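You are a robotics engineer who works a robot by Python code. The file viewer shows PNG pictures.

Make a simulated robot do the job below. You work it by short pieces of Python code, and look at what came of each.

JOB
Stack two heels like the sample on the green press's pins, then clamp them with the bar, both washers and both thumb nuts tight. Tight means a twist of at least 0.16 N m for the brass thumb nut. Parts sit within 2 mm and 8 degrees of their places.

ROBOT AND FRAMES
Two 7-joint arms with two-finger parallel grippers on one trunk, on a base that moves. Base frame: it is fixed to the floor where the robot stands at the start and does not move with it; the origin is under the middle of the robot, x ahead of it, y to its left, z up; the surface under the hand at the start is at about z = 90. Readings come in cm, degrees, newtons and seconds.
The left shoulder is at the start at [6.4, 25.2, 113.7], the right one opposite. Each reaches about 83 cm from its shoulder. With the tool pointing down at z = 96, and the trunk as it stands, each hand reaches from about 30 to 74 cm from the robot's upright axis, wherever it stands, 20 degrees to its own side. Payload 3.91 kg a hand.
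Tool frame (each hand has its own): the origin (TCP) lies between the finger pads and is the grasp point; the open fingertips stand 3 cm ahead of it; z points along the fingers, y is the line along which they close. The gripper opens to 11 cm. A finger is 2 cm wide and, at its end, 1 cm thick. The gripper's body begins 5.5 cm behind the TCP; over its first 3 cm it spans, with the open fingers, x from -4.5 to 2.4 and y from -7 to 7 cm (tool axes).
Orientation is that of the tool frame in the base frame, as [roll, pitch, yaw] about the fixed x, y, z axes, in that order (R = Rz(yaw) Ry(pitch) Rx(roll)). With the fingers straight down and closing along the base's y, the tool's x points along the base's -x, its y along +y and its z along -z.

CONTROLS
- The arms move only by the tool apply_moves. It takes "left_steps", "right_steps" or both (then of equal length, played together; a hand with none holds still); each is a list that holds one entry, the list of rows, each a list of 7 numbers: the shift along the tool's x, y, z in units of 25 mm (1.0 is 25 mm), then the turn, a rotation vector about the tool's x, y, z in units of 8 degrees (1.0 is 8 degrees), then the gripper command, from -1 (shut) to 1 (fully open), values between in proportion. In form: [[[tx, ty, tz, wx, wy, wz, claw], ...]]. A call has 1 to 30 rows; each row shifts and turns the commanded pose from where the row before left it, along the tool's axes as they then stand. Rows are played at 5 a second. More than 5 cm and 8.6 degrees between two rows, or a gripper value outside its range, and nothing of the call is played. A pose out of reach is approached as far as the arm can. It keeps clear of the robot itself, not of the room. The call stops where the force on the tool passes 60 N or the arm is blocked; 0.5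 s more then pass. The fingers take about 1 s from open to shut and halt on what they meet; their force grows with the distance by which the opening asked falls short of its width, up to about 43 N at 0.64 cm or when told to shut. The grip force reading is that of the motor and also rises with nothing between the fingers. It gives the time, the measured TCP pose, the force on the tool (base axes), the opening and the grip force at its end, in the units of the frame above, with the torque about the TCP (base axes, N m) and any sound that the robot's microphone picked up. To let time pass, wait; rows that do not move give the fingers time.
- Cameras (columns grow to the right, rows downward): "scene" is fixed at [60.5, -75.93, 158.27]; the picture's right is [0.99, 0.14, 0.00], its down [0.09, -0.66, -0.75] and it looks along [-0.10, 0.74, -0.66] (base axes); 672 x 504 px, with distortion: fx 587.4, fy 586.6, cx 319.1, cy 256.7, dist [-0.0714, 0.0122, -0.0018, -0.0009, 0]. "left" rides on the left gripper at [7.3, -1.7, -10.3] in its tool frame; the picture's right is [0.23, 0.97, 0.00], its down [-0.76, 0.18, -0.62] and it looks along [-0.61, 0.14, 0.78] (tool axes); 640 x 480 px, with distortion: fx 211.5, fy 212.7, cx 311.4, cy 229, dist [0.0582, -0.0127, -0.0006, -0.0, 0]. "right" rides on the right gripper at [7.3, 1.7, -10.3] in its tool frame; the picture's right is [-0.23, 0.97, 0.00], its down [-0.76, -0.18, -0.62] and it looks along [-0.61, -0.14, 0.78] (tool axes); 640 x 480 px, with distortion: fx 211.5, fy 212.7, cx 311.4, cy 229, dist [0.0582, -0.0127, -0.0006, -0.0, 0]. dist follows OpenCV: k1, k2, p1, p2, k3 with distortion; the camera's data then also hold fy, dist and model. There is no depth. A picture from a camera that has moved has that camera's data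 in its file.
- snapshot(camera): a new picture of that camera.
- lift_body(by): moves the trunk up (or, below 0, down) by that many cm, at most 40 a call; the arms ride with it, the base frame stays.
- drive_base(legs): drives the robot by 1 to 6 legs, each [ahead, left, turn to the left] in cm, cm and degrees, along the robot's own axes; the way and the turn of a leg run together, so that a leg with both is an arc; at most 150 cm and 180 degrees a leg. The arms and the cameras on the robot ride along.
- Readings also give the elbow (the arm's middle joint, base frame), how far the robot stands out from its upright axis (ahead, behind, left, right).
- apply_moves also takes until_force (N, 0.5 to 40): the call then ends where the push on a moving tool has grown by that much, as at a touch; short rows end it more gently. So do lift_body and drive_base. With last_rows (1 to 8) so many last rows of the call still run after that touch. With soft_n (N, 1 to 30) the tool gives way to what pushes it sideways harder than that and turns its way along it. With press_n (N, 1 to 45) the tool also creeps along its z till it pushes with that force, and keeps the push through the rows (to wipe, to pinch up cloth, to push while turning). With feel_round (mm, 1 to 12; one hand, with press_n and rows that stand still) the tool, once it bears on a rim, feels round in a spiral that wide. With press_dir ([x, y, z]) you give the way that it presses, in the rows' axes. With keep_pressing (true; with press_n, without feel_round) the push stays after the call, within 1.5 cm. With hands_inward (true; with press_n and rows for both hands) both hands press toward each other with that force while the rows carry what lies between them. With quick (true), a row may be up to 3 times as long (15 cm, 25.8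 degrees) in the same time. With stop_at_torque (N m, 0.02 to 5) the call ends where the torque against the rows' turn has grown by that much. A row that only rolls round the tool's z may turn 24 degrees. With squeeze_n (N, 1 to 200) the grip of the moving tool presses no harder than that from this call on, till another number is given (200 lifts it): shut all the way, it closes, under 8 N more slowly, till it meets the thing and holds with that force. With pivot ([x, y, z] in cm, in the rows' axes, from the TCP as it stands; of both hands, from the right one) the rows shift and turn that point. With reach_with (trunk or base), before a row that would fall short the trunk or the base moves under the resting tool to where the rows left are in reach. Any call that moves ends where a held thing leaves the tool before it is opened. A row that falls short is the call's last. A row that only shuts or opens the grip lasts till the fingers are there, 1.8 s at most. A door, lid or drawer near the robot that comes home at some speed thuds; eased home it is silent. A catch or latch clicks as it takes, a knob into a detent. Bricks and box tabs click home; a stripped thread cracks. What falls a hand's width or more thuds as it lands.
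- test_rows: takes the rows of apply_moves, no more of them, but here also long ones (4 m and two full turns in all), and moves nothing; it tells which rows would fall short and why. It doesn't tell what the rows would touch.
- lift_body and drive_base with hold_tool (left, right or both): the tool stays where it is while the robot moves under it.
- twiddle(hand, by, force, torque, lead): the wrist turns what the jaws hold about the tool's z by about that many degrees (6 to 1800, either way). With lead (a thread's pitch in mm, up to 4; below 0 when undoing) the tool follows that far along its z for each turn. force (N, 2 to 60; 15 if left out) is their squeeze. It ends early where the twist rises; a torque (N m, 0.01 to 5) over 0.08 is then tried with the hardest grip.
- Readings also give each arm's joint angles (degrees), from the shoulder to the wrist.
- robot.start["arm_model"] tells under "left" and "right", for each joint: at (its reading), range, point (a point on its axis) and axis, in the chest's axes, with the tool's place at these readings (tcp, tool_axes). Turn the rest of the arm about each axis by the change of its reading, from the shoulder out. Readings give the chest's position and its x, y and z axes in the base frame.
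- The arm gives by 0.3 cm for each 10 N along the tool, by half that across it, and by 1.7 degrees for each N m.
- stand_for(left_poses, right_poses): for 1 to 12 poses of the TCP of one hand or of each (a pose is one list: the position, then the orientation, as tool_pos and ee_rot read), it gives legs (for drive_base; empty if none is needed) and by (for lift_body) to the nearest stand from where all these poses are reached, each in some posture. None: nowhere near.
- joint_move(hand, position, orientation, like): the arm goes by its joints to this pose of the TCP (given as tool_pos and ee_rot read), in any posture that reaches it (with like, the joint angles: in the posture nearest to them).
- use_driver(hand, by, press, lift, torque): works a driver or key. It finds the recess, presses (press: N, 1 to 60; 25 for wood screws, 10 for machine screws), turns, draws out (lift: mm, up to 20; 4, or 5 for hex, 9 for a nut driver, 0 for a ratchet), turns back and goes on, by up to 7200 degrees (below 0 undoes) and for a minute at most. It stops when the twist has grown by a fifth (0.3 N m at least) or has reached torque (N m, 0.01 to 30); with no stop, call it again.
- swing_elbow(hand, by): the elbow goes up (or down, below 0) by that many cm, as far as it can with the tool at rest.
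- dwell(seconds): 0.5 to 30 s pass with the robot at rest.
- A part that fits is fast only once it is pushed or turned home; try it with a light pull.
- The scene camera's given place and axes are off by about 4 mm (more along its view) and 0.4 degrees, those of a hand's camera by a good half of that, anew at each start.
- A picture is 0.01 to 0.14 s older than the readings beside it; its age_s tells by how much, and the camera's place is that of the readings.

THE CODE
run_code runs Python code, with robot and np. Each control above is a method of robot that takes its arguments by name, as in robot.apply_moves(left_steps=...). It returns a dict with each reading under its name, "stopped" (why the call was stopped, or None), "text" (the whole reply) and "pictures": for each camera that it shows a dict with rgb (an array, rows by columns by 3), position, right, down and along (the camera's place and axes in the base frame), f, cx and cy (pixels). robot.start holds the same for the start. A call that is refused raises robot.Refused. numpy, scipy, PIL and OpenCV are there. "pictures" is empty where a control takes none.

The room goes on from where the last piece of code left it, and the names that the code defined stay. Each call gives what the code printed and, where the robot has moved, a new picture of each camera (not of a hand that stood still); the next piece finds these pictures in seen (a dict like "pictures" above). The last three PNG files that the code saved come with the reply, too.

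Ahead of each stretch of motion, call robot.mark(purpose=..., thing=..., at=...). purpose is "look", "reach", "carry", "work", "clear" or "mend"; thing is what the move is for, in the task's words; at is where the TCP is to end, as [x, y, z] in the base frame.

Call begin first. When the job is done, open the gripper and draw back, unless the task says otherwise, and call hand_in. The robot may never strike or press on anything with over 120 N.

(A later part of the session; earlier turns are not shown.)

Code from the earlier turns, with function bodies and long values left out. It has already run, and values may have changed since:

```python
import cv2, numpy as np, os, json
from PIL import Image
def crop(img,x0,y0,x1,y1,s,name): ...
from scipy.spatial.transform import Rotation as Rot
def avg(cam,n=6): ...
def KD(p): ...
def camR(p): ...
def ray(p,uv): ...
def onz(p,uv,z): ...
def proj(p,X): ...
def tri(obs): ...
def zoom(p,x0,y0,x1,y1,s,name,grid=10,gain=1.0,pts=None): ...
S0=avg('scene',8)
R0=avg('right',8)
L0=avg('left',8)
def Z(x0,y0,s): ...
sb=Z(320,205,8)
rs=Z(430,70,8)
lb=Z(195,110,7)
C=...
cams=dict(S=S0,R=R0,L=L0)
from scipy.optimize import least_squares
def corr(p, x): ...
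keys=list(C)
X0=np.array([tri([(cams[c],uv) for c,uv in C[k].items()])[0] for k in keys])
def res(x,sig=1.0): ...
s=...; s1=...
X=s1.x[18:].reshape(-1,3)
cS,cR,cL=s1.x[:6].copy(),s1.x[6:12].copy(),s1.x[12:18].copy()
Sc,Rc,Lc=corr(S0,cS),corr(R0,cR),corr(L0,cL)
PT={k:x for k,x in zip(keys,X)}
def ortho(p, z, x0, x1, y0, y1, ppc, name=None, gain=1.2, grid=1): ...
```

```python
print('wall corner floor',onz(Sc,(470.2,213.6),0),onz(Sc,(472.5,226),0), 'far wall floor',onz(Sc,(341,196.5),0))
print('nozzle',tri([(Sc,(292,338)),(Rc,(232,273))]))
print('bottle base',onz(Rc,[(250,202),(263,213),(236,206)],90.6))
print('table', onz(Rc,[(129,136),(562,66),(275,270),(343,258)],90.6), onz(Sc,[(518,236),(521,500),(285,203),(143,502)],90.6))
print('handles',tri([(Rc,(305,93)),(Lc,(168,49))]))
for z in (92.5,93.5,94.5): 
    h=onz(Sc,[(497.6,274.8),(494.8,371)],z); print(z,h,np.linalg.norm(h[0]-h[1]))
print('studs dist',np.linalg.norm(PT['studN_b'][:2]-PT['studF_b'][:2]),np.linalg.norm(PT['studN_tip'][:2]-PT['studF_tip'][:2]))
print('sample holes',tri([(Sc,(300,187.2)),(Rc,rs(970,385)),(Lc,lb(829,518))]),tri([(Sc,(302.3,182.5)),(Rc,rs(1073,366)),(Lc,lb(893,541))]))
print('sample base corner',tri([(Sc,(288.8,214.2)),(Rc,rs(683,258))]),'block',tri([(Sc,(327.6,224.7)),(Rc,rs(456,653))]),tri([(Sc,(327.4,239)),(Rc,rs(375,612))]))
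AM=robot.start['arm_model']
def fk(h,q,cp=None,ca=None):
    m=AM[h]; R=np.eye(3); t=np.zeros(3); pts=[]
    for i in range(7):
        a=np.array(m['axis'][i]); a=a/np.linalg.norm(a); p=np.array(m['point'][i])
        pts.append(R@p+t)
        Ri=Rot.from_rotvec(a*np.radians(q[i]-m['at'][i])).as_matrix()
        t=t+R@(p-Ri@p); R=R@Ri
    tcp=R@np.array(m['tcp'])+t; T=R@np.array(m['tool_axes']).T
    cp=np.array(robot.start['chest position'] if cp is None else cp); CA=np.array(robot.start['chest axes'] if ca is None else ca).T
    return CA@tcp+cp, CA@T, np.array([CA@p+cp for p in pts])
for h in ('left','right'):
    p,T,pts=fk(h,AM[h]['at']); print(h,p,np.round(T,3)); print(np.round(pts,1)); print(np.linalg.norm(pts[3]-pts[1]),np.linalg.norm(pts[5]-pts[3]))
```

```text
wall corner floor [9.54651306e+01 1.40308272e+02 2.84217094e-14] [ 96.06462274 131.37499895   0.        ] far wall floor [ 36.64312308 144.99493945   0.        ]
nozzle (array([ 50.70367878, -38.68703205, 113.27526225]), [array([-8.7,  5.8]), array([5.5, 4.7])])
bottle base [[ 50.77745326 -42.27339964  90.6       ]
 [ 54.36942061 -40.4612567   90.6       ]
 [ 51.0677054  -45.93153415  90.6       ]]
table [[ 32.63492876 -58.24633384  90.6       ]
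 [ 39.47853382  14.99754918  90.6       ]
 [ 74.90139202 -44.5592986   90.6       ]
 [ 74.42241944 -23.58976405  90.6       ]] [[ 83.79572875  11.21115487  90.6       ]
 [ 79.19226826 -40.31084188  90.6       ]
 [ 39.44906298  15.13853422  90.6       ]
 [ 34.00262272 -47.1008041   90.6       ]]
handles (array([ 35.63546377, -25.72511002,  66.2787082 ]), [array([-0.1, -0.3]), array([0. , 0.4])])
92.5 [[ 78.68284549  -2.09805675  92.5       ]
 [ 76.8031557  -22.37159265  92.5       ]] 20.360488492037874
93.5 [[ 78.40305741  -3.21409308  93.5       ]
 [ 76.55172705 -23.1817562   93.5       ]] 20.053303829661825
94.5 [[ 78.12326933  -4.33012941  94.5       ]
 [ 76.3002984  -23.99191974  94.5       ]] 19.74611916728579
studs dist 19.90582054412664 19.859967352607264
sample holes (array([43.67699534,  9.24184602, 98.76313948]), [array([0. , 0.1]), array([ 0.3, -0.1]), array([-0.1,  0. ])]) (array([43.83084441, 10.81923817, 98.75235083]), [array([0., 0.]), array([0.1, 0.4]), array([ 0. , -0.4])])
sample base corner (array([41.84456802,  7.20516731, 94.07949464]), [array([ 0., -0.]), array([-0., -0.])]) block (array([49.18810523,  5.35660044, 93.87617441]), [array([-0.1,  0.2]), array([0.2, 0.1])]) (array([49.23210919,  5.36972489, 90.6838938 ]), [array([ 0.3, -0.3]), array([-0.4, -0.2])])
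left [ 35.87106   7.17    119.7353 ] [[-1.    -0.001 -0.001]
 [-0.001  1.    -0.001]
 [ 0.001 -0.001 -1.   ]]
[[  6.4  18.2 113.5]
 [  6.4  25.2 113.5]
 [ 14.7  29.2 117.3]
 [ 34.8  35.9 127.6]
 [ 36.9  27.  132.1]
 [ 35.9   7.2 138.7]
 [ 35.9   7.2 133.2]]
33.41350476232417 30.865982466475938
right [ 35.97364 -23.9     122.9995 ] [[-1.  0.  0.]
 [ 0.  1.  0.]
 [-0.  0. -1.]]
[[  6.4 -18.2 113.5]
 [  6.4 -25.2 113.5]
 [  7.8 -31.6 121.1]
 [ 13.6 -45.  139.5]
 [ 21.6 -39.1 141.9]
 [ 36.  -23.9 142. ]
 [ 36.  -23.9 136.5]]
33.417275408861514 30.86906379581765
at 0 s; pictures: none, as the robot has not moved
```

```python
def ony(p,uv,y):
    d=ray(p,uv)[0]; o=np.array(p['position']); return o+d*(y-o[1])/d[1]
for y in (8,12,16): print('left knee',ony(Sc,(190,340),y))
for y in (-8,-12,-16): print('right knee',ony(Sc,(162,415),y))
print('foot',onz(Sc,[(178,424),(165,450),(150,447)],5))
print('chest front',ony(Sc,(113,205),-8),ony(Sc,(60,300),-8))
def pose(r,h): return np.array(r[h+'_tool_pos'],float),Rot.from_euler('xyz',r[h+'_ee_rot'],degrees=True).as_matrix()
p0,T0=pose(robot.start,'right')
o=T0.T@(np.array(R0['position'])-p0); print('cam in tool',o)
for uv in [(103,352),(538,300),(135,303),(493,238),(525,257),(97,362),(535,308),(630,420),(15,480)]:
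    d=T0.T@ray(R0,uv)[0]
    print(uv,'x=2.4:',np.round(o+d*(2.4-o[0])/d[0],2),' z=-5.5:',np.round(o+d*(-5.5-o[2])/d[2],2))
for uv in [(222,202),(232,201),(242,221),(394,165),(405,162),(394,193)]:
    d=T0.T@ray(R0,uv)[0]
    print(uv,'z=3:',np.round(o+d*(3-o[2])/d[2],2))
zoom(R0,90,140,560,370,3,'a.png',grid=20,gain=1.6)
zoom(S0,90,0,290,240,5,'b.png',grid=20,gain=1.4)
```

```text
left knee [16.58197789  8.         53.88451012]
left knee [14.50959759 12.         48.89360076]
left knee [12.43721729 16.         43.9026914 ]
right knee [13.85775977 -8.         46.11636765]
right knee [ 16.57734091 -12.          52.73688077]
right knee [ 19.29692204 -16.          59.35739388]
foot [[ 2.85284528 14.54539233  5.        ]
 [ 1.8797298   5.4969037   5.        ]
 [-2.81637809  5.73590629  5.        ]]
chest front [ 17.14244031  -8.         104.72202477] [ 0.47231478 -8.         80.95850692]
cam in tool [  7.41187218   1.7981364  -10.38982947]
(103, 352) x=2.4: [ 2.4  -5.31 -7.71]  z=-5.5: [ -1.73 -11.16  -5.5 ]
(538, 300) x=2.4: [ 2.4   5.48 -7.67]  z=-5.5: [-1.61  8.43 -5.5 ]
(135, 303) x=2.4: [ 2.4  -5.47 -6.19]  z=-5.5: [ 1.57 -6.66 -5.5 ]
(493, 238) x=2.4: [ 2.4   5.79 -5.79]  z=-5.5: [ 2.08  6.04 -5.5 ]
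(525, 257) x=2.4: [ 2.4   6.02 -6.56]  z=-5.5: [ 1.02  7.18 -5.5 ]
(97, 362) x=2.4: [ 2.4  -5.26 -7.96]  z=-5.5: [ -2.67 -12.4   -5.5 ]
(535, 308) x=2.4: [ 2.4   5.31 -7.83]  z=-5.5: [-2.18  8.52 -5.5 ]
(630, 420) x=2.4: [ 2.4   5.26 -9.57]  z=-5.5: [-22.34  22.38  -5.5 ]
(15, 480) x=2.4: [  2.4   -5.26 -10.03]  z=-5.5: [-61.52 -95.22  -5.5 ]
(222, 202) z=3: [ 0.92 -6.45  3.  ]
(232, 201) z=3: [ 0.84 -5.71  3.  ]
(242, 221) z=3: [-0.99 -5.77  3.  ]
(394, 165) z=3: [0.94 5.72 3.  ]
(405, 162) z=3: [0.97 6.39 3.  ]
(394, 193) z=3: [-1.14  5.76  3.  ]
at 0 s; pictures: a.png, b.png
```

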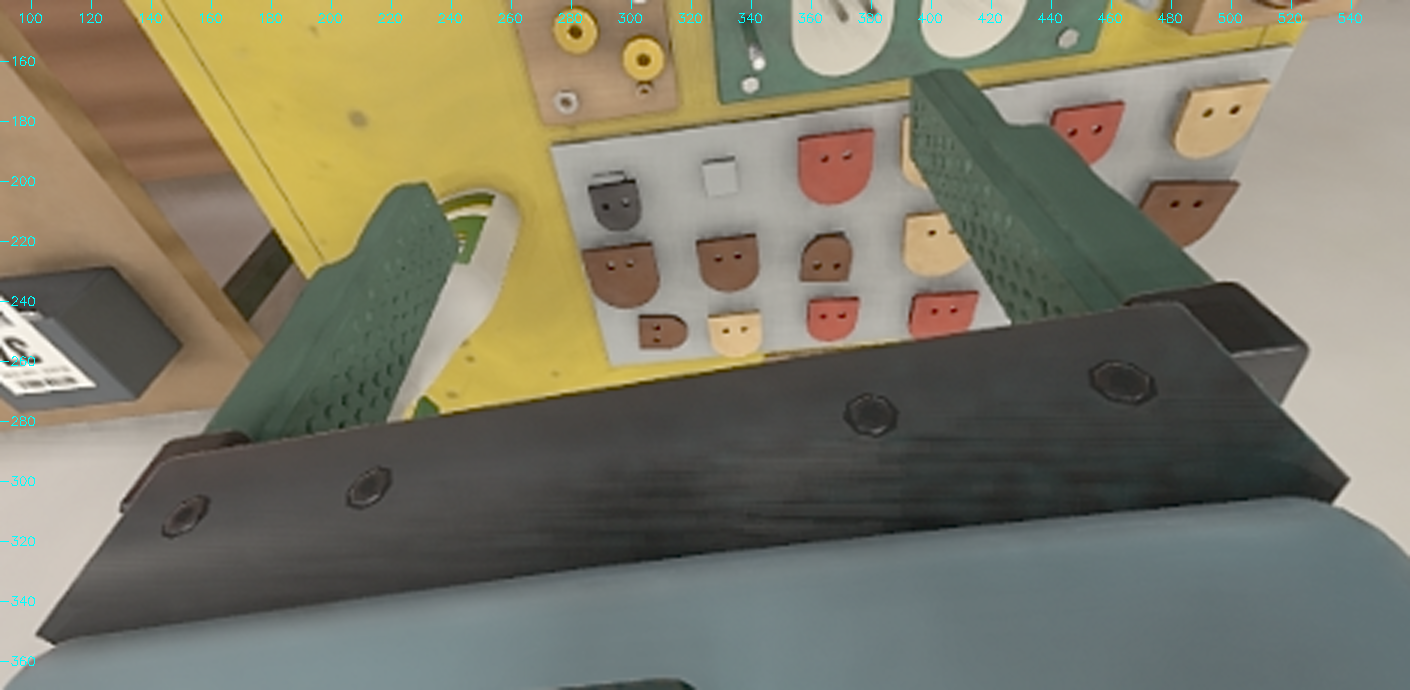

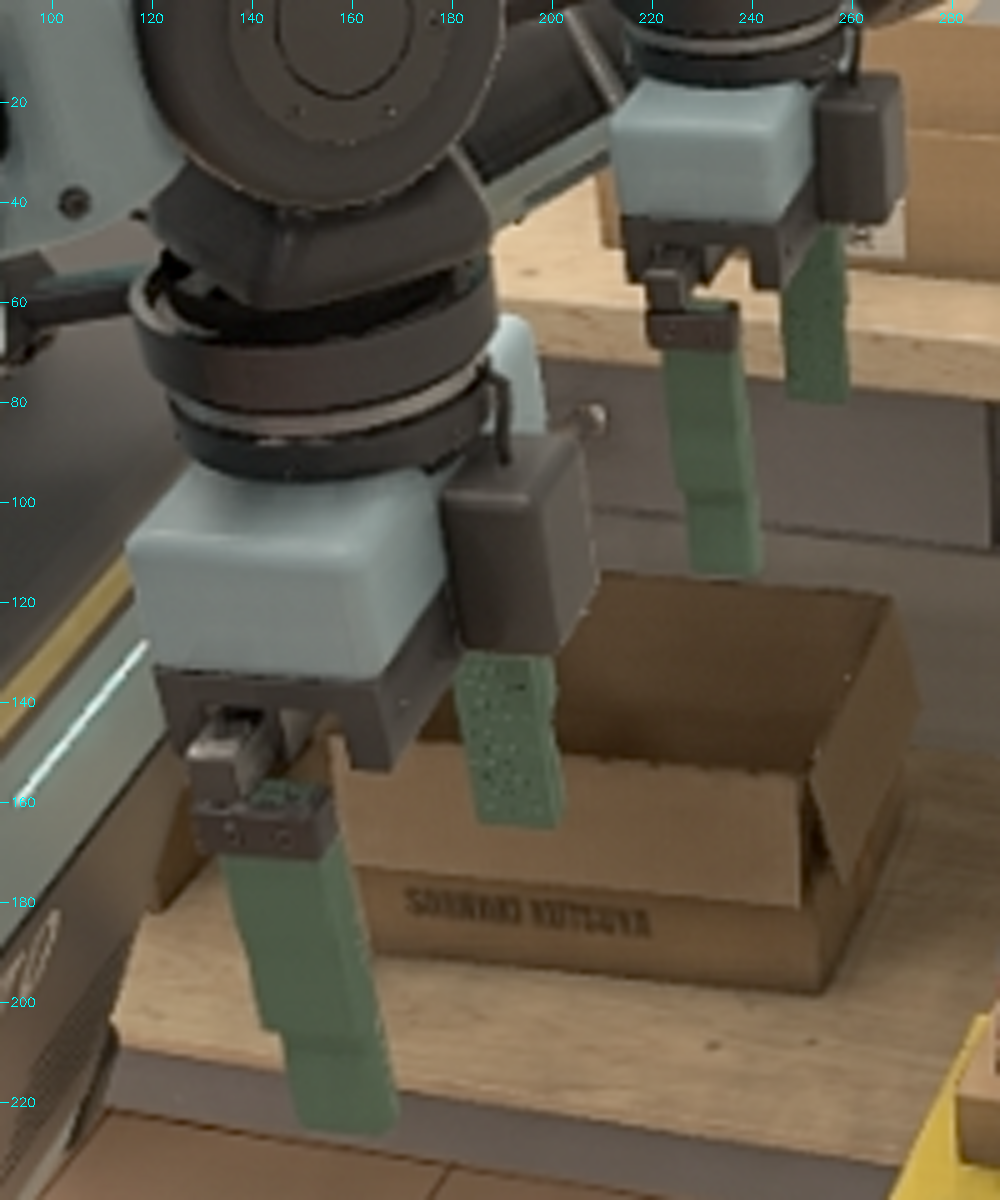

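```python
print('bench leg foot',onz(Lc,(465,104),0),'bin',onz(Lc,(367,165),28))
for z in (70,80,90): print('bench corner',z,onz(Sc,(316,72),z),onz(Sc,(195,57),z),'box',onz(Sc,(300,28),z+10))
def Rz(a): return Rot.from_euler('z',a,degrees=True).as_matrix()
def Tdown(head,lean=None):
    # head: heading of the lift's round end (deg); tool x points the opposite way
    T=Rot.from_euler('xyz',[180,0,180+head],degrees=True).as_matrix()
    if lean is not None: T=Rot.from_rotvec(np.radians(lean)).as_matrix()@T
    return T
def chest_for(bx,by,th):
    cp=np.array(robot.start['chest position']); CA=np.array(robot.start['chest axes'])
    return Rz(th)@cp+[bx,by,0], CA@Rz(th).T
def swivel(pts):
    s,e,w=pts[1],pts[3],pts[5]; u=(w-s)/np.linalg.norm(w-s); up=np.array([0,0,1.])-u*u[2]; up/=np.linalg.norm(up)
    out=np.cross(u,up); v=e-s
    return np.degrees(np.arctan2(v@out,v@up))
def ik(h,p,T,sw,cp,ca,q0=None):
    q0=np.array(AM[h]['at'] if q0 is None else q0,float)
    def f(q):
        a,B,pts=fk(h,q,cp,ca)
        return np.r_[a-p,Rot.from_matrix(B@T.T).as_rotvec()*30,(swivel(pts)-sw)*.05]
    s=least_squares(f,q0); return s.x,np.abs(s.fun).max(),fk(h,s.x,cp,ca)[2]
def segd(a,b,P):
    t=np.clip((P-a)@(b-a)/((b-a)@(b-a)),0,1); return np.linalg.norm(P-(a+t[:,None]*(b-a)),axis=1).min()
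BOT=np.array([[53.3+.15*i,-39.6-i,116] for i in range(9)]+[[54,-44,110],[53.5,-41,110]])
print('swivel now',swivel(fk('right',AM['right']['at'])[2]))
TG={'B':([43.5,-14.5,95],-5.4),'A':([44.3,-6.5,95],-5.4),'Bup':([43.5,-14.5,102],-5.4),'wash':([39.4,-26.5,93.6],-5.4),'61':([54.3,-32.2,94.5],-3),'62':([60.8,-33.4,94.5],-4),'63':([68.5,-31.5,93.8],77),'13':([72.3,7,93.8],-2),'12':([64.5,9,94.5],-13),'42':([62.5,-16.7,94.5],168),'42-':([62.5,-16.7,94.5],-12),'bar+':([74,-13.4,95],84.6),'bar-':([74,-13.4,95],-95.4)}
cp,ca=chest_for(3.3,14,15)
for k,(p,hd) in TG.items():
    for sw in (20,45,70):
        q,e,pts=ik('right',np.array(p),Tdown(hd),sw,cp,ca)
        print(k,sw,np.round(q),round(e,2),'elbow',np.round(pts[3]),'bottle',round(segd(pts[3],pts[5],BOT),1))
r=robot.test_rows(right_steps=[[[-4,2,6,0,0,0,1]]]); print(r)
```

```text
bench leg foot [30.02257508 88.47804689  0.        ] bin [62.03827922 41.79433866 28.        ]
bench corner 70 [ 29.00430209 122.3560829   70.        ] [-18.51983425 129.9106299   70.        ] box [ 20.76981561 137.64887182  80.        ]
bench corner 80 [ 32.51112751 100.00600693  80.        ] [ -9.66004278 106.70963402  80.        ] box [ 25.7670157  110.52062686  90.        ]
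bench corner 90 [36.01795293 77.65593095 90.        ] [-0.80025131 83.50863814 90.        ] box [ 30.76421579  83.39238191 100.        ]
swivel now 54.52648996955131
B 20 [  12.  152.  -19.  139.  -52.   26. -137.] 0.0 elbow [ 30. -22. 141.] bottle 26.8
B 45 [  19.  131.  -13.  139.  -74.   47. -119.] 0.0 elbow [ 28. -32. 134.] bottle 24.8
B 70 [  28.  108.   -9.  139.  -83.   71. -113.] 0.0 elbow [ 27. -39. 124.] bottle 22.5
A 20 [   4.  158.   -1.  138.  -51.   26. -122.] 0.0 elbow [ 33. -17. 141.] bottle 32.9
A 45 [   2.  135.   11.  138.  -73.   48. -103.] 0.0 elbow [ 34. -28. 134.] bottle 27.2
A 70 [-13. 114.  34. 138. -83.  71. -97.] 0.0 elbow [ 35. -34. 124.] bottle 20.4
Bup 20 [  24.  158.  -19.  137.  -33.   37. -154.] 0.0 elbow [ 24. -20. 144.] bottle 27.4
Bup 45 [  31.  137.  -12.  137.  -57.   55. -130.] 0.0 elbow [ 23. -31. 138.] bottle 27.1
Bup 70 [  37.  115.   -6.  137.  -69.   76. -119.] 0.0 elbow [ 24. -38. 127.] bottle 24.7
wash 20 [  24.  146.  -47.  136.  -54.   25. -161.] 0.0 elbow [ 25. -28. 140.] bottle 19.4
wash 45 [  46.  131.  -51.  136.  -76.   47. -144.] 0.0 elbow [ 18. -36. 133.] bottle 19.4
wash 70 [  80.  119.  -68.  136.  -86.   70. -139.] 0.0 elbow [ 14. -41. 123.] bottle 19.4
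61 20 [   6.  139.  -31.  102.  -32.   41. -184.] 0.0 elbow [ 33. -28. 135.] bottle 7.7
61 45 [  19.  122.  -24.  102.  -59.   55. -165.] 0.0 elbow [ 28. -35. 130.] bottle 7.3
61 70 [  39.  105.  -26.  102.  -78.   74. -157.] 0.0 elbow [ 25. -40. 121.] bottle 7.1
62 20 [  -6.  137.  -21.   85.  -27.   49. -186.] 0.0 elbow [ 37. -28. 132.] bottle 7.9
62 45 [   0.  121.   -7.   85.  -55.   60. -170.] 0.0 elbow [ 33. -34. 127.] bottle 6.2
62 70 [  -2.  105.   14.   85.  -76.   76. -162.] 0.0 elbow [ 31. -38. 120.] bottle 5.1
63 20 [ -23.  138.   -7.   65.  -24.   58. -268.] 0.0 elbow [ 42. -25. 127.] bottle 11.7
63 45 [ -25.  125.   16.   65.  -51.   66. -255.] 0.0 elbow [ 40. -30. 123.] bottle 9.1
63 70 [ -39.  114.   50.   65.  -74.   78. -248.] 0.0 elbow [ 38. -33. 118.] bottle 7.2
13 20 [ -37.  171.   18.   60.  -23.   60. -151.] 0.0 elbow [ 47.  -5. 126.] bottle 36.7
13 45 [ -43.  161.   41.   60.  -50.   68. -139.] 0.0 elbow [ 48. -10. 123.] bottle 31.2
13 70 [ -53.  154.   68.   60.  -73.   79. -133.] 0.0 elbow [ 49. -13. 118.] bottle 27.5
12 20 [ -26.  171.   19.   84.  -27.   49. -129.] 0.0 elbow [ 44.  -5. 131.] bottle 38.7
12 45 [ -34.  157.   40.   84.  -54.   61. -113.] 0.0 elbow [ 46. -12. 127.] bottle 30.5
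12 70 [ -48.  148.   66.   84.  -75.   76. -105.] 0.0 elbow [ 48. -16. 120.] bottle 24.4
42 20 [ -11.  149.   -6.   96.  -30.   44. -335.] 0.0 elbow [ 40. -20. 134.] bottle 22.2
42 45 [ -13.  131.   13.   96.  -58.   57. -317.] 0.0 elbow [ 38. -28. 129.] bottle 18.1
42 70 [ -28.  115.   43.   96.  -77.   75. -309.] 0.0 elbow [ 37. -33. 121.] bottle 14.3
42- 20 [ -11.  149.   -6.   96.  -30.   44. -155.] 0.0 elbow [ 40. -20. 134.] bottle 22.2
42- 45 [ -13.  131.   13.   96.  -58.   57. -137.] 0.0 elbow [ 38. -28. 129.] bottle 18.1
42- 70 [ -28.  115.   43.   96.  -77.   75. -129.] 0.0 elbow [ 37. -33. 121.] bottle 14.3
bar+ 20 [ -32.  153.    7.   61.  -23.   61. -257.] 0.0 elbow [ 46. -16. 127.] bottle 25.5
bar+ 45 [ -37.  142.   32.   61.  -49.   69. -246.] 0.0 elbow [ 46. -21. 123.] bottle 21.1
bar+ 70 [ -49.  134.   62.   61.  -73.   80. -239.] 0.0 elbow [ 45. -24. 118.] bottle 17.6
bar- 20 [-32. 153.   7.  61. -23.  61. -77.] 0.0 elbow [ 46. -16. 127.] bottle 25.5
bar- 45 [-37. 142.  32.  61. -49.  69. -66.] 0.0 elbow [ 46. -21. 123.] bottle 21.1
bar- 70 [-49. 134.  62.  61. -73.  80. -59.] 0.0 elbow [ 45. -24. 118.] bottle 17.6
{'stopped': None, 'text': 'every row is in reach', 'every row is in reach': '', 'pictures': {}}
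at 0 s; pictures: scene
```

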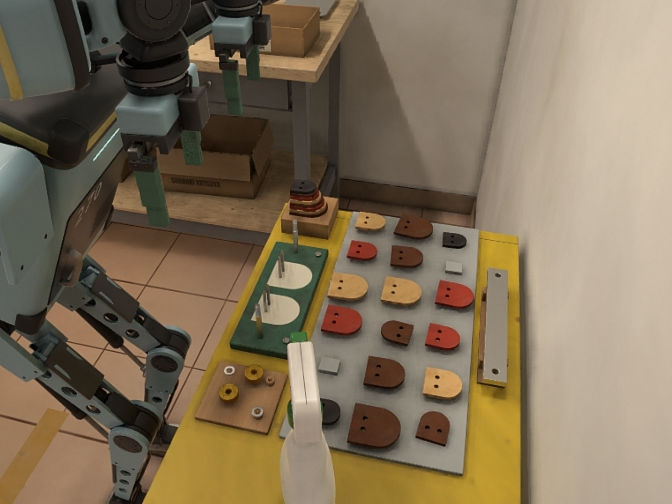

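```python
RNG=np.array(AM['right']['range'])
TG={'B':([43.5,-14.5,94.6],174.6),'A':([44.3,-6.5,94.6],174.6),'Aup':([44.3,-6.5,103],174.6),'wash':([39.4,-26.5,93.6],174.6),'61':([54.3,-32.2,94.5],177),'62':([60.3,-33.4,94.5],176),'63':([68.5,-31.5,93.8],257),'13':([72,7,93.8],178),'12':([64,9,94.5],167),'11':([56.3,9.4,94.5],174),'bar':([74,-13.4,95],264.6),'barP':([40.2,-10.3,100],264.6),'nutF':([44.4,-.5,101],174.6)}
for th,sh in ((25,(17,-6)),(35,(17,-8)),(35,(18,-4))):
    rel=Rz(th)@np.array([6.4,-25.2,0]); bx,by=sh[0]-rel[0],sh[1]-rel[1]
    cp,ca=chest_for(bx,by,th); print('--- th',th,'base',round(bx,1),round(by,1))
    for k,(p,hd) in TG.items():
        out=[]
        for sw in (30,50,70):
            q,e,pts=ik('right',np.array(p),Tdown(hd),sw,cp,ca,[0,130,0,100,-55,55,30])
            m=np.minimum(q-RNG[:,0],RNG[:,1]-q)
            out.append('%d:%s m%d(j%d) b%.1f%s'%(sw,np.round(q[:4]).astype(int).tolist(),m.min(),m.argmin()+1,segd(pts[3],pts[5],BOT),'' if e<.05 else ' X'))
        print(k,' | '.join(out))
```

```text
--- th 25 base 0.5 14.1
B 30:[27, 142, -36, 140] m4(j4) b26.5 | 50:[42, 127, -39, 140] m4(j4) b25.0 | 70:[67, 114, -52, 140] m4(j4) b23.7
A 30:[14, 144, -15, 141] m3(j2) b31.4 | 50:[20, 126, -11, 141] m3(j4) b26.6 | 70:[27, 108, -9, 141] m3(j4) b22.0
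Aup 30:[29, 151, -15, 138] m-3(j2) b34.4 | 50:[34, 133, -10, 138] m5(j4) b31.2 | 70:[38, 115, -4, 138] m5(j4) b25.9
wash 30:[43, 142, -66, 134] m4(j2) b19.4 | 50:[66, 136, -72, 134] m9(j4) b19.4 | 70:[91, 131, -81, 134] m9(j4) b19.4
61 30:[25, 130, -48, 100] m17(j2) b7.7 | 50:[45, 120, -50, 100] m27(j2) b7.4 | 70:[73, 112, -63, 100] m35(j2) b7.3
62 30:[13, 125, -36, 85] m21(j2) b7.4 | 50:[28, 115, -34, 85] m32(j2) b6.3 | 70:[52, 104, -41, 85] m38(j6) b5.7
63 30:[-12, 123, -13, 64] m23(j2) b11.3 | 50:[-10, 113, 3, 64] m33(j2) b9.3 | 70:[-19, 103, 29, 64] m36(j6) b8.1
13 30:[-33, 154, 20, 68] m-7(j2) b35.1 | 50:[-39, 145, 40, 68] m2(j2) b30.3 | 70:[-50, 138, 64, 68] m8(j2) b26.9
12 30:[-22, 154, 18, 90] m-7(j2) b36.2 | 50:[-29, 142, 36, 90] m4(j2) b29.4 | 70:[-43, 133, 60, 90] m13(j2) b24.2
11 30:[-15, 155, 17, 109] m-7(j2) b37.4 | 50:[-22, 140, 34, 109] m6(j2) b29.2 | 70:[-38, 129, 57, 109] m17(j2) b22.6
bar 30:[-26, 138, 7, 64] m9(j2) b24.6 | 50:[-30, 128, 27, 64] m19(j2) b21.0 | 70:[-42, 120, 54, 64] m23(j1) b18.3
barP 30:[34, 151, -28, 147] m-3(j2) b32.2 | 50:[45, 134, -27, 147] m-2(j4) b30.6 | 70:[60, 118, -32, 147] m-2(j4) b27.6
nutF 30:[18, 150, -1, 138] m-3(j2) b37.3 | 50:[16, 132, 9, 138] m6(j4) b30.8 | 70:[7, 115, 25, 138] m6(j4) b22.4
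--- th 35 base -2.7 9.0
B 30:[32, 142, -44, 141] m3(j4) b26.2 | 50:[50, 129, -48, 141] m3(j4) b24.3 | 70:[76, 119, -62, 141] m3(j4) b22.6
A 30:[18, 143, -22, 141] m3(j4) b30.9 | 50:[28, 126, -21, 141] m3(j4) b25.5 | 70:[44, 109, -27, 141] m3(j4) b20.2
Aup 30:[32, 151, -22, 138] m-4(j2) b34.0 | 50:[40, 134, -18, 138] m6(j4) b30.2 | 70:[49, 117, -17, 138] m6(j4) b24.4
wash 30:[49, 145, -75, 137] m1(j2) b19.4 | 50:[71, 141, -79, 137] m5(j2) b19.4 | 70:[94, 139, -85, 137] m6(j4) b19.4
61 30:[36, 131, -61, 103] m15(j2) b7.6 | 50:[58, 124, -65, 103] m22(j2) b7.3 | 70:[85, 119, -75, 103] m27(j2) b7.2
62 30:[26, 125, -51, 88] m21(j2) b7.2 | 50:[47, 117, -54, 88] m29(j2) b5.9 | 70:[76, 110, -66, 88] m36(j2) b5.2
63 30:[2, 120, -29, 67] m27(j2) b10.8 | 50:[13, 110, -21, 67] m37(j2) b8.6 | 70:[27, 100, -18, 67] m36(j6) b7.2
13 30:[-32, 148, 16, 66] m0(j2) b34.3 | 50:[-37, 138, 36, 66] m8(j2) b29.7 | 70:[-49, 131, 61, 66] m15(j2) b26.4
12 30:[-20, 149, 12, 89] m-1(j2) b35.5 | 50:[-27, 136, 31, 89] m10(j2) b28.8 | 70:[-41, 127, 56, 89] m20(j2) b23.8
11 30:[-12, 150, 11, 107] m-2(j2) b36.6 | 50:[-19, 135, 27, 107] m11(j2) b28.6 | 70:[-34, 123, 52, 107] m23(j2) b22.1
bar 30:[-20, 131, -1, 65] m15(j2) b23.8 | 50:[-23, 121, 18, 65] m25(j2) b20.1 | 70:[-35, 113, 46, 65] m31(j1) b17.1
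barP 30:[37, 152, -34, 147] m-4(j2) b32.0 | 50:[50, 136, -34, 147] m-3(j4) b29.8 | 70:[68, 121, -40, 147] m-3(j4) b26.1
nutF 30:[21, 149, -8, 137] m-2(j2) b36.7 | 50:[22, 131, 0, 137] m7(j4) b29.7 | 70:[19, 114, 12, 137] m7(j4) b20.9
--- th 35 base -1.7 13.0
B 30:[38, 143, -54, 140] m3(j2) b26.7 | 50:[58, 133, -59, 140] m3(j4) b25.6 | 70:[84, 125, -71, 140] m3(j4) b24.6
A 30:[26, 142, -34, 142] m1(j4) b31.8 | 50:[41, 127, -36, 142] m1(j4) b27.5 | 70:[65, 113, -49, 142] m1(j4) b23.3
Aup 30:[38, 153, -32, 140] m-6(j2) b34.6 | 50:[49, 138, -30, 140] m4(j4) b31.9 | 70:[64, 122, -33, 140] m4(j4) b27.2
wash 30:[53, 147, -82, 133] m0(j2) b19.4 | 50:[74, 145, -85, 133] m2(j2) b19.4 | 70:[96, 144, -88, 133] m3(j2) b19.4
61 30:[40, 131, -67, 99] m16(j2) b7.8 | 50:[62, 125, -71, 99] m21(j2) b7.6 | 70:[88, 122, -79, 99] m25(j2) b7.5
62 30:[31, 124, -58, 84] m22(j2) b7.7 | 50:[53, 117, -61, 84] m29(j2) b6.6 | 70:[81, 112, -72, 84] m34(j2) b6.0
63 30:[6, 117, -34, 64] m29(j2) b11.7 | 50:[20, 108, -29, 64] m38(j2) b9.9 | 70:[42, 100, -33, 64] m36(j6) b8.7
13 30:[-26, 144, 11, 73] m3(j2) b35.6 | 50:[-32, 133, 31, 73] m13(j2) b30.4 | 70:[-45, 125, 57, 73] m21(j1) b26.6
12 30:[-15, 145, 7, 95] m1(j2) b36.9 | 50:[-20, 132, 25, 95] m15(j2) b29.7 | 70:[-35, 121, 51, 95] m26(j2) b24.2
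11 30:[-7, 147, 5, 112] m0(j2) b38.0 | 50:[-12, 131, 20, 113] m15(j2) b29.5 | 70:[-27, 117, 45, 113] m29(j2) b22.7
bar 30:[-15, 129, -7, 67] m18(j2) b25.2 | 50:[-16, 118, 11, 67] m28(j2) b21.5 | 70:[-27, 109, 38, 67] m35(j6) b18.7
barP 30:[43, 154, -45, 148] m-7(j2) b32.2 | 50:[58, 141, -46, 148] m-3(j4) b31.2 | 70:[78, 129, -52, 148] m-3(j4) b28.8
nutF 30:[28, 150, -18, 140] m-2(j2) b37.8 | 50:[34, 132, -13, 140] m3(j4) b31.7 | 70:[40, 114, -10, 140] m3(j4) b23.6
at 0 s; pictures: none, as the robot has not moved
```

```python
def show(r,h='right'):
    print('t',r['clock'],'stop',r['stopped'],'pos',r[h+'_tool_pos'],'rot',r[h+'_ee_rot'],'F',r[h+'_contact_force'],'M',r[h+'_ft_torque'],'open',r[h+'_opening'],'gf',r[h+'_gripper_force'])
    print('   q',r[h+'_joint angles'],'elbow',r[h+'_elbow'],'chest',r['chest position'],{k:v for k,v in r.items() if 'sound' in k or 'hear' in k or 'mean' in k})
th=28; D=np.array([-3.2,13.7,0]); v=Rz(-th/2)@D/np.sinc(th/2/180)
endp=Rz(th)@np.array([36.05,-23.96,123.0])+D
robot.mark(purpose='reach',thing='heel lifts on the mat',at=[float(a) for a in np.round(endp,1)])
r=robot.drive_base(legs=[[round(float(v[0]),1),round(float(v[1]),1),th]]); last=r
print(r['text'])
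```

```text
clock: 2.3
left_tool_pos: [25.26, 36.99, 119.77]
left_ee_rot: [-179.9, 0.1, -152.2]
left_contact_force: [-1.1, 0.6, -0.4]
left_ft_torque: [0.0, 0.03, -0.02]
left_opening: 11.0
left_gripper_force: 0.0
left_joint angles: [141.3, 23.5, -71.3, 107.4, 121.6, -108.3, 92.9]
left_elbow: [10.77, 61.99, 127.71]
right_tool_pos: [39.85, 9.52, 123.14]
right_ee_rot: [180.0, 0.0, -152.2]
right_contact_force: [0.1, 0.3, -0.8]
right_ft_torque: [0.02, 0.0, 0.01]
right_opening: 10.99
right_gripper_force: 0.0
right_joint angles: [15.9, 140.0, 43.5, 111.4, -36.0, 90.2, -133.5]
right_elbow: [29.9, -19.29, 139.71]
trunk travel left (down, up): [-40.0, 11.4]
robot x, y, heading: [-3.27, 13.9, 27.6]
stands out: [43.1, 29.1, 42.7, 52.9]
chest position: [0.76, 16.11, 114.59]
chest axes: [[0.7906, 0.4143, -0.4509], [-0.4645, 0.8856, -0.0006], [0.3991, 0.2099, 0.8926]]
at 2 s; pictures: scene, right, left
```

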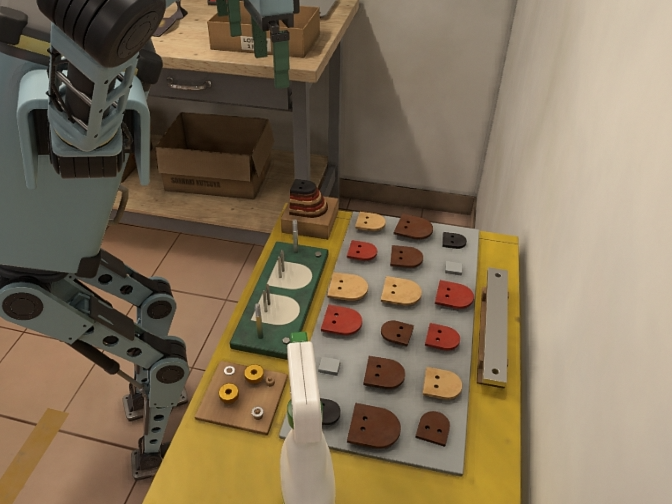

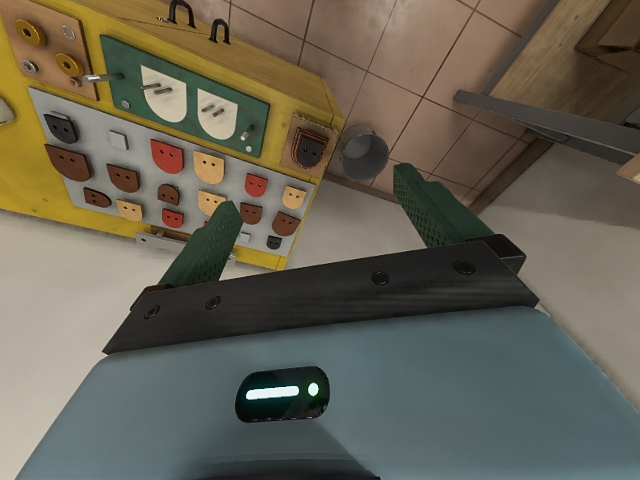

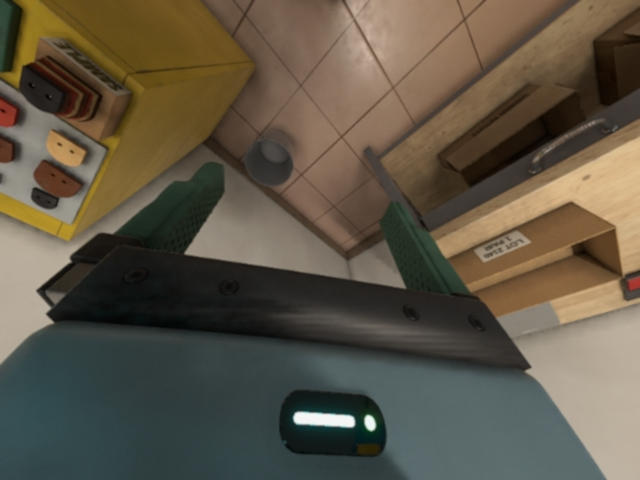

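```python
from scipy.ndimage import map_coordinates
S1=avg('scene',4);R1=avg('right',6);L1=avg('left',4)
def samp(p,X):
    uv=proj(p,X.reshape(-1,3)); im=p['rgb'].astype(np.float32)
    return np.stack([map_coordinates(im[...,c],[uv[:,1],uv[:,0]],order=1,mode='nearest') for c in range(3)],-1).reshape(*X.shape[:-1],3)
HD=1.7; HS=0.8
def outline(w,l,n=14,hd=None):
    # lift frame: origin between the holes, x toward the round end. returns points, normals, kind
    hd=HD if hd is None else hd
    c=l-w/2-hd; P=[];N=[];K=[]
    for y in np.linspace(-w/2+.35,w/2-.35,n): P.append([-hd,y]);N.append([-1,0]);K.append(0)
    for s in(-1,1):
        for x in np.linspace(-hd+.35,c,n//2): P.append([x,s*w/2]);N.append([0,s]);K.append(1)
    for a in np.linspace(-np.pi/2,np.pi/2,2*n)[1:-1]: P.append([c+w/2*np.cos(a),w/2*np.sin(a)]);N.append([np.cos(a),np.sin(a)]);K.append(2)
    return np.array(P),np.array(N,float),np.array(K)
def holes_pts(rh,n=16,hs=None):
    hs=HS if hs is None else hs
    a=np.arange(n)*2*np.pi/n; u=np.c_[np.cos(a),np.sin(a)]
    return np.r_[u*rh+[0,-hs],u*rh+[0,hs]],np.r_[-u,-u]
def to3(P,pose2,z):
    R=Rz(pose2[2])[:2,:2]; return np.c_[P@R.T+pose2[:2],np.full(len(P),z)]
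def edges(p,P3,N3,rin,rout,minc=10):
    ts=np.linspace(-rin,rout,41); col=samp(p,P3[:,None,:]+ts[None,:,None]*N3[:,None,:])
    ref=col[:,:5].mean(1,keepdims=True); d=np.linalg.norm(col-ref,axis=2); out=np.full(len(P3),np.nan)
    g=np.linalg.norm(np.gradient(cv2.GaussianBlur(col,(9,1),1.8),axis=1),axis=2)
    for i in range(len(P3)):
        if d[i].max()<minc: continue
        gi=g[i]; th=.4*gi.max()
        pk=[j for j in range(1,40) if gi[j]>=gi[j-1] and gi[j]>gi[j+1] and gi[j]>th]
        if not pk: continue
        j=pk[0]; lo=j;hi=j
        while lo>0 and gi[lo-1]>.5*gi[j] and gi[lo-1]<=gi[lo]: lo-=1
        while hi<40 and gi[hi+1]>.5*gi[j] and gi[hi+1]<=gi[hi]: hi+=1
        ww=gi[lo:hi+1]-.5*gi[j]; out[i]=(ts[lo:hi+1]*ww).sum()/ww.sum()
    return out
def fit_outline(p,pose2,z,w,l,free=True,its=(.5,.3,.25)):
    x=np.r_[pose2,w,l].astype(float)
    for rr in its:
        P,N,K=outline(x[3],x[4]); P3=to3(P,x,z); N3=np.c_[N@Rz(x[2])[:2,:2].T,np.zeros(len(N))]
        t=edges(p,P3,N3,rr,rr); ok=~np.isnan(t); E=P3+np.nan_to_num(t)[:,None]*N3
        def f(y):
            yy=np.r_[y,x[3:]] if not free else y
            P,N,K=outline(yy[3],yy[4]); return ((E-to3(P,yy,z))[:,:2]*(N@Rz(yy[2])[:2,:2].T)).sum(1)[ok]
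        s=least_squares(f,x if free else x[:3],loss='cauchy',f_scale=.03); x[:len(s.x)]=s.x
    return x,np.median(np.abs(s.fun)),E[ok]
LIFT={}
init={'11':5,'12':1,'13':8,'21':6,'22':4,'31':2,'32':2,'33':3,'41':3,'42':7,'43':6,'52':4,'53':5,'61':8,'62':1,'63':7}
PT['31a']=onz(Sc,sb(157,664),92.55);PT['31b']=onz(Sc,sb(170,610),92.55)
for k,n in init.items():
    a,b=PT[k+'a'],PT[k+'b']; m=(a+b)/2; hd=np.degrees(np.arctan2(*(b-a)[[1,0]]))-90
    if k in('42','63'): hd+=180
    LIFT[k]=dict(n=n,pose=np.array([m[0],m[1],hd]),z=m[2],w=6.1-.33*(n-1),l=6.5-.34*(n-1))
    x,e,E=fit_outline(Sc,LIFT[k]['pose'],m[2],LIFT[k]['w'],LIFT[k]['l'])
    print(k,n,np.round(LIFT[k]['pose'],2),round(m[2],2),np.round(x,2),round(e,3),'hole gap',round(np.linalg.norm(b-a),2))
L1c=corr(L1,cL);R1c=corr(R1,cR)
zoom(L1,180,100,420,290,5,'a.png',gain=1.4)
zoom(R1,0,60,420,290,3,'b.png',grid=20,gain=1.3,pts=proj(R1c,np.array(list(PT.values()))))
```

```text
11 5 [55.77  9.44 -6.37] 92.64 [55.79  9.43 -6.23  4.64  5.13] 0.016 hole gap 1.62
12 1 [ 63.19   9.2  -13.67] 92.64 [ 63.23   9.17 -14.1    5.84   6.41] 0.031 hole gap 1.64
13 8 [71.44  7.13 -2.43] 91.84 [71.44  7.1  -1.44  3.57  4.22] 0.019 hole gap 1.57
21 6 [55.17  1.14 -5.04] 92.6 [55.18  1.08 -5.1   4.29  4.86] 0.022 hole gap 1.61
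22 4 [62.46  0.58  0.73] 92.59 [62.52  0.57 -0.09  4.95  5.44] 0.028 hole gap 1.65
31 2 [53.09 -8.03 -2.49] 92.55 [53.15 -8.08 -1.78  5.5   6.1 ] 0.027 hole gap 1.6
32 2 [61.71 -7.85 -4.73] 92.56 [61.74 -7.89 -5.12  5.55  6.1 ] 0.015 hole gap 1.62
33 3 [70.33 -7.41 -8.73] 92.55 [70.36 -7.45 -8.63  5.24  5.76] 0.023 hole gap 1.63
41 3 [ 53.21 -15.45  -4.84] 92.52 [ 53.23 -15.47  -5.14   5.25   5.79] 0.016 hole gap 1.59
42 7 [ 63.1  -16.78 168.56] 92.54 [ 63.19 -16.84 168.62   3.91   4.64] 0.018 hole gap 1.6
43 6 [ 68.87 -16.71  -9.74] 92.51 [ 68.89 -16.71  -8.72   4.27   4.83] 0.014 hole gap 1.62
52 4 [ 60.41 -24.5   -4.26] 92.5 [ 60.45 -24.52  -3.96   4.92   5.46] 0.019 hole gap 1.6
53 5 [ 68.61 -25.29  -4.89] 92.53 [ 68.65 -25.3   -5.49   4.58   5.13] 0.014 hole gap 1.63
61 8 [ 53.56 -32.07  -2.45] 92.42 [ 53.9  -32.05   4.29   3.68   3.83] 0.014 hole gap 1.55
62 1 [ 59.26 -33.3   -3.68] 92.44 [ 59.29 -33.27  -4.75   5.84   6.45] 0.015 hole gap 1.62
63 7 [ 68.31 -32.41  76.44] 91.69 [ 68.33 -32.41  78.17   3.98   4.54] 0.015 hole gap 1.59
at 2 s; pictures: a.png, b.png
```

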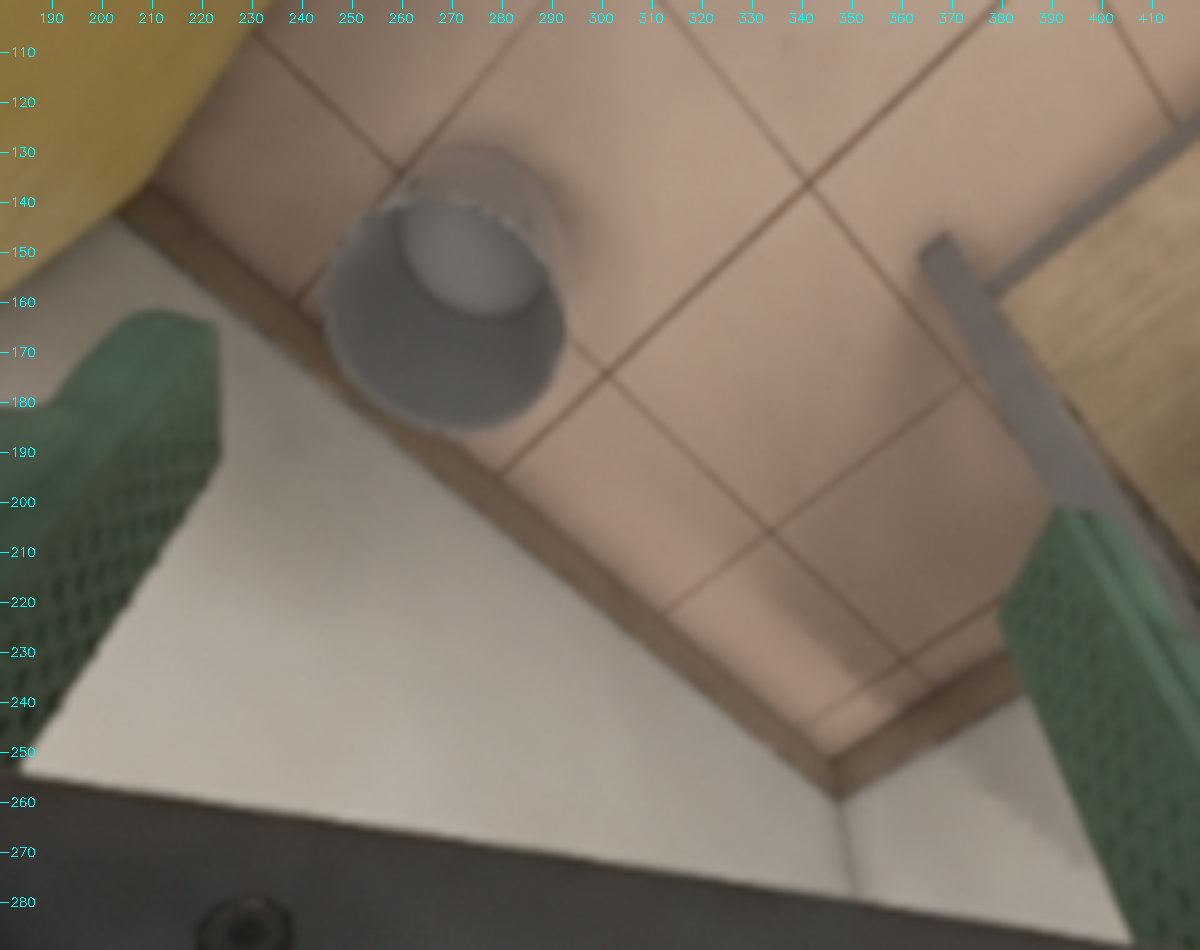

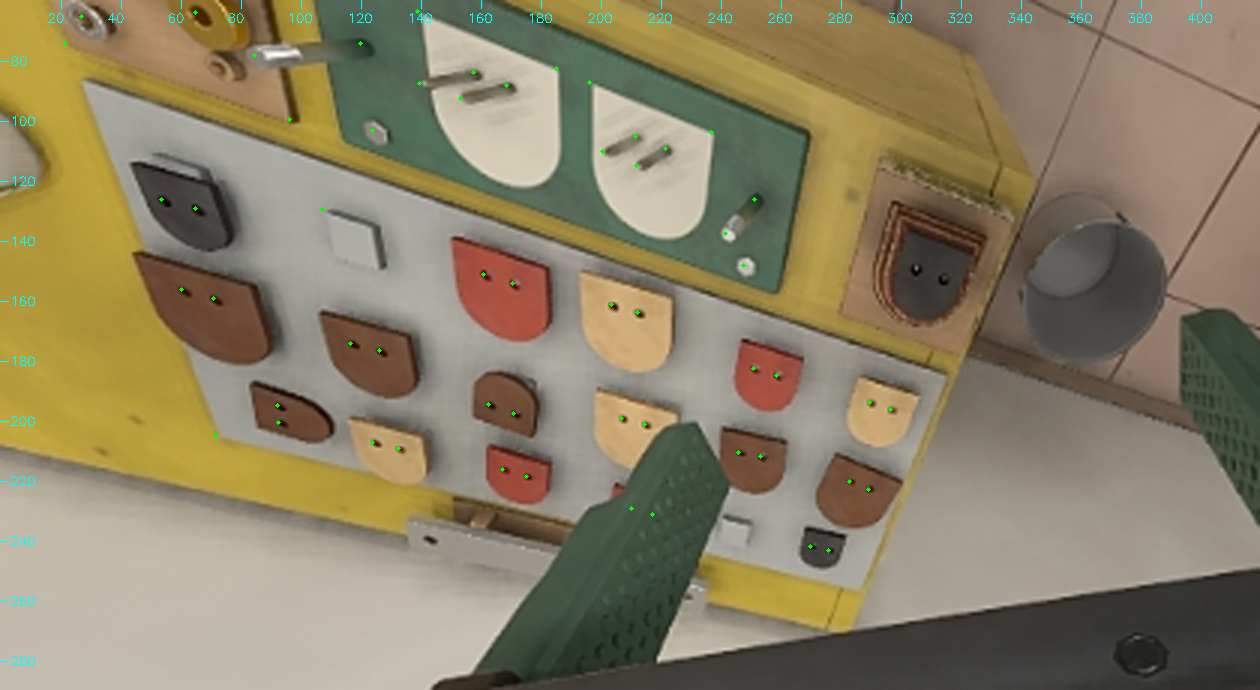

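```python
lz=Z(180,100,5)
print('baseboard',onz(L1c,[lz(155,186),lz(297,303),lz(499,474),lz(667,613),lz(833,756)],0))
for k,d in LIFT.items():
    d['w']=5.86-.318*(d['n']-1); d['l']=6.42-.318*(d['n']-1); d['t']=.75 if d['n']==8 else .6
    if k!='61': d['pose']=fit_outline(Sc,d['pose'],d['z'],d['w'],d['l'],free=False)[0][:3]
TIP=2.6
def heading(T): return np.degrees(np.arctan2(-T[1,0],-T[0,0]))
def wrap(a): return (a+180)%360-180
def sstep(x): x=np.clip(x,0,1); return x*x*(3-2*x)
def gcmd(o): return float(np.clip(o/5.5-1,-1,1))
ST=dict(g=1.0)
def cur():
    return pose(last,'right')
def to_rows(p,T,Ps,Ts,Gs):
    rows=[]
    for P,Tn,g in zip(Ps,Ts,Gs):
        t=T.T@(P-p)/2.5; w=np.degrees(Rot.from_matrix(T.T@Tn).as_rotvec())/8
        rows.append([float(a) for a in np.r_[t,w,g]]); p,T=P,Tn
    return rows
from scipy.special import comb
def curve(ctrl,n=400):
    ctrl=np.array(ctrl,float); m=len(ctrl)-1; s=np.linspace(0,1,n)
    B=np.stack([comb(m,i)*s**i*(1-s)**(m-i) for i in range(m+1)],1); return B@ctrl
def rounded(pts,rad,n=60):
    # polyline with rounded corners
    pts=[np.array(a,float) for a in pts]; out=[pts[0]]
    for i in range(1,len(pts)-1):
        a,b,c=pts[i-1:i+2]; la_,lc=np.linalg.norm(b-a),np.linalg.norm(c-b)
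        if la_<1e-6 or lc<1e-6: continue
        rr=rad[i-1] if np.ndim(rad) else (rad,rad)
        ra_=min(rr[0],la_*(1 if i==1 else .5)); rc=min(rr[1],lc*(1 if i==len(pts)-2 else .5))
        out+=list(curve([b+(a-b)/la_*ra_,b,b+(c-b)/lc*rc],n))
    out.append(pts[-1]); return np.array(out)
def timed(path,T0,T1,dyaw=None,g0=None,g1=None,gs=(0,.6),rs=(.1,.9),vmax=4.2,wmax=8.3,nmin=3,ramp=3):
    L=np.r_[0,np.cumsum(np.linalg.norm(np.diff(path,axis=0),axis=1))]
    if dyaw is None: dyaw=wrap(heading(T1)-heading(T0))
    rest=Rot.from_matrix((Rz(dyaw)@T0).T@T1).as_rotvec()
    def at(u):
        P=np.stack([np.interp(u*L[-1],L,path[:,i]) for i in range(3)],1)
        a=np.clip((u-rs[0])/(rs[1]-rs[0]),0,1)
        return P,a
    uu=np.linspace(0,1,2001); P,a=at(uu); ang=np.hypot(dyaw,np.degrees(np.linalg.norm(rest)))
    cost=np.r_[0,np.cumsum(np.maximum(np.linalg.norm(np.diff(P,axis=0),axis=1)/vmax,np.diff(a)*ang/wmax)+1e-9)]
    n=nmin
    while True:
        k=np.arange(n); v=np.minimum(1,np.minimum((k+1)/ramp,(n-k)/(ramp+.5)))
        if v.sum()>=cost[-1]: break
        n+=1
    u=np.interp(np.cumsum(v)/v.sum()*cost[-1],cost,uu); P,a=at(u)
    Ts=[Rz(dyaw*b)@T0@Rot.from_rotvec(rest*b).as_matrix() for b in a]
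    Gs=g0+(g1-g0)*np.clip((u-gs[0])/(gs[1]-gs[0]),0,1)
    return P,Ts,Gs
# obstacles as points
def col(x,y,z0,z1): return np.c_[np.full(12,x),np.full(12,y),np.linspace(z0,z1,12)]
OB={'studN':(col(42.58,-20.25,92,98.8),.4),'studF':(col(44.42,-.45,92,98.9),.4),
    'pinsA':(np.r_[col(42.98,-7.08,92,96.6),col(43.15,-5.52,92,96.6)],.2),'pinsB':(np.r_[col(42.3,-15.04,92,96.6),col(42.44,-13.48,92,96.6)],.2),
    'sample':(np.array([[x,y,z] for x in(42,44,46.3) for y in(8,10,12) for z in(96,98.8)]+[[x,y,93.9] for x in(41,45,49.5) for y in(5.4,10,14)]),.1),
    'bottle':(np.r_[BOT,col(54,-44,92,110),col(53.8,-42,92,103)],1.5),
    'wall':(np.array([[82.3+(y+13)*.091,y,z] for y in np.arange(-40,16,2.) for z in np.arange(92,125,2.)]),0)}
def boxd(Q,lo,hi):
    d=np.maximum(np.array(lo)-Q,Q-np.array(hi)); return np.linalg.norm(np.maximum(d,0),axis=1)+np.minimum(d.max(1),0)
def clearance(p0,T0,Ps,Ts,Gs,held=None,o=None,skip=()):
    best={}; Pp,Tp=p0,T0
    for P,T,g in zip(Ps,Ts,Gs):
        h=((g+1)*5.5 if o is None else o)/2; rv=Rot.from_matrix(Tp.T@T).as_rotvec()
        bx=[((-1,h,TIP-2),(1,h+1,TIP)),((-1,-h-1,TIP-2),(1,-h,TIP)),((-1.2,h,-5.5),(1.2,h+1.6,TIP-2)),((-1.2,-h-1.6,-5.5),(1.2,-h,TIP-2)),
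            ((-4.5,-max(5.4,h+1.6),-11),(2.5,max(5.4,h+1.6),-5.5)),((2,-2,-14),(9.5,4.5,-8.5)),((-4.5,-4.5,-23),(4.5,4.5,-11))]
        if held is not None: bx.append(held)
        for f in(.25,.5,.75,1):
            Pq=Pp+(P-Pp)*f; Tq=Tp@Rot.from_rotvec(rv*f).as_matrix()
            for k,(Q,rad) in OB.items():
                if k in skip: continue
                Ql=(Q-Pq)@Tq; d=min(boxd(Ql,*b).min() for b in bx)-rad
                best[k]=min(best.get(k,99),d)
        Pp,Tp=P,T
    return {k:round(float(v),1) for k,v in best.items() if v<4}
def play(Ps,Ts,Gs,test=False,quiet=False,**kw):
    global last
    p,T=cur(); rows=to_rows(p,T,Ps,Ts,Gs)
    if test: return robot.test_rows(right_steps=[rows])['text']
    r=robot.apply_moves(right_steps=[rows],**kw); last=r; ST['g']=float(Gs[-1])
    if not quiet: show(r)
    return r
def mark(purpose,thing,at): robot.mark(purpose=purpose,thing=thing,at=[float(a) for a in np.round(at,2)])
p,T=cur(); d=LIFT['12']; goal=np.r_[d['pose'][:2],d['z']+TIP+3.5]
path=curve([p,p+[8,0,-4],goal+[0,0,12],goal])
tr=timed(path,T,Tdown(d['pose'][2]+180),dyaw=wrap(d['pose'][2]+180-heading(T))-360,g0=1,g1=gcmd(d['w']+1.6),gs=(.2,.8),rs=(0,.97),wmax=8.5)
print(len(tr[0]),clearance(p,T,*tr),play(*tr,test=True))
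```

```text
baseboard [[ 84.47078014  12.41981809   0.        ]
 [ 85.83446692  30.99976867   0.        ]
 [ 88.79269457  63.462507     0.        ]
 [ 91.43729355  96.76668578   0.        ]
 [ 95.59014477 138.09727386   0.        ]]
29 {} every row is in reach
at 2 s; pictures: scene
```

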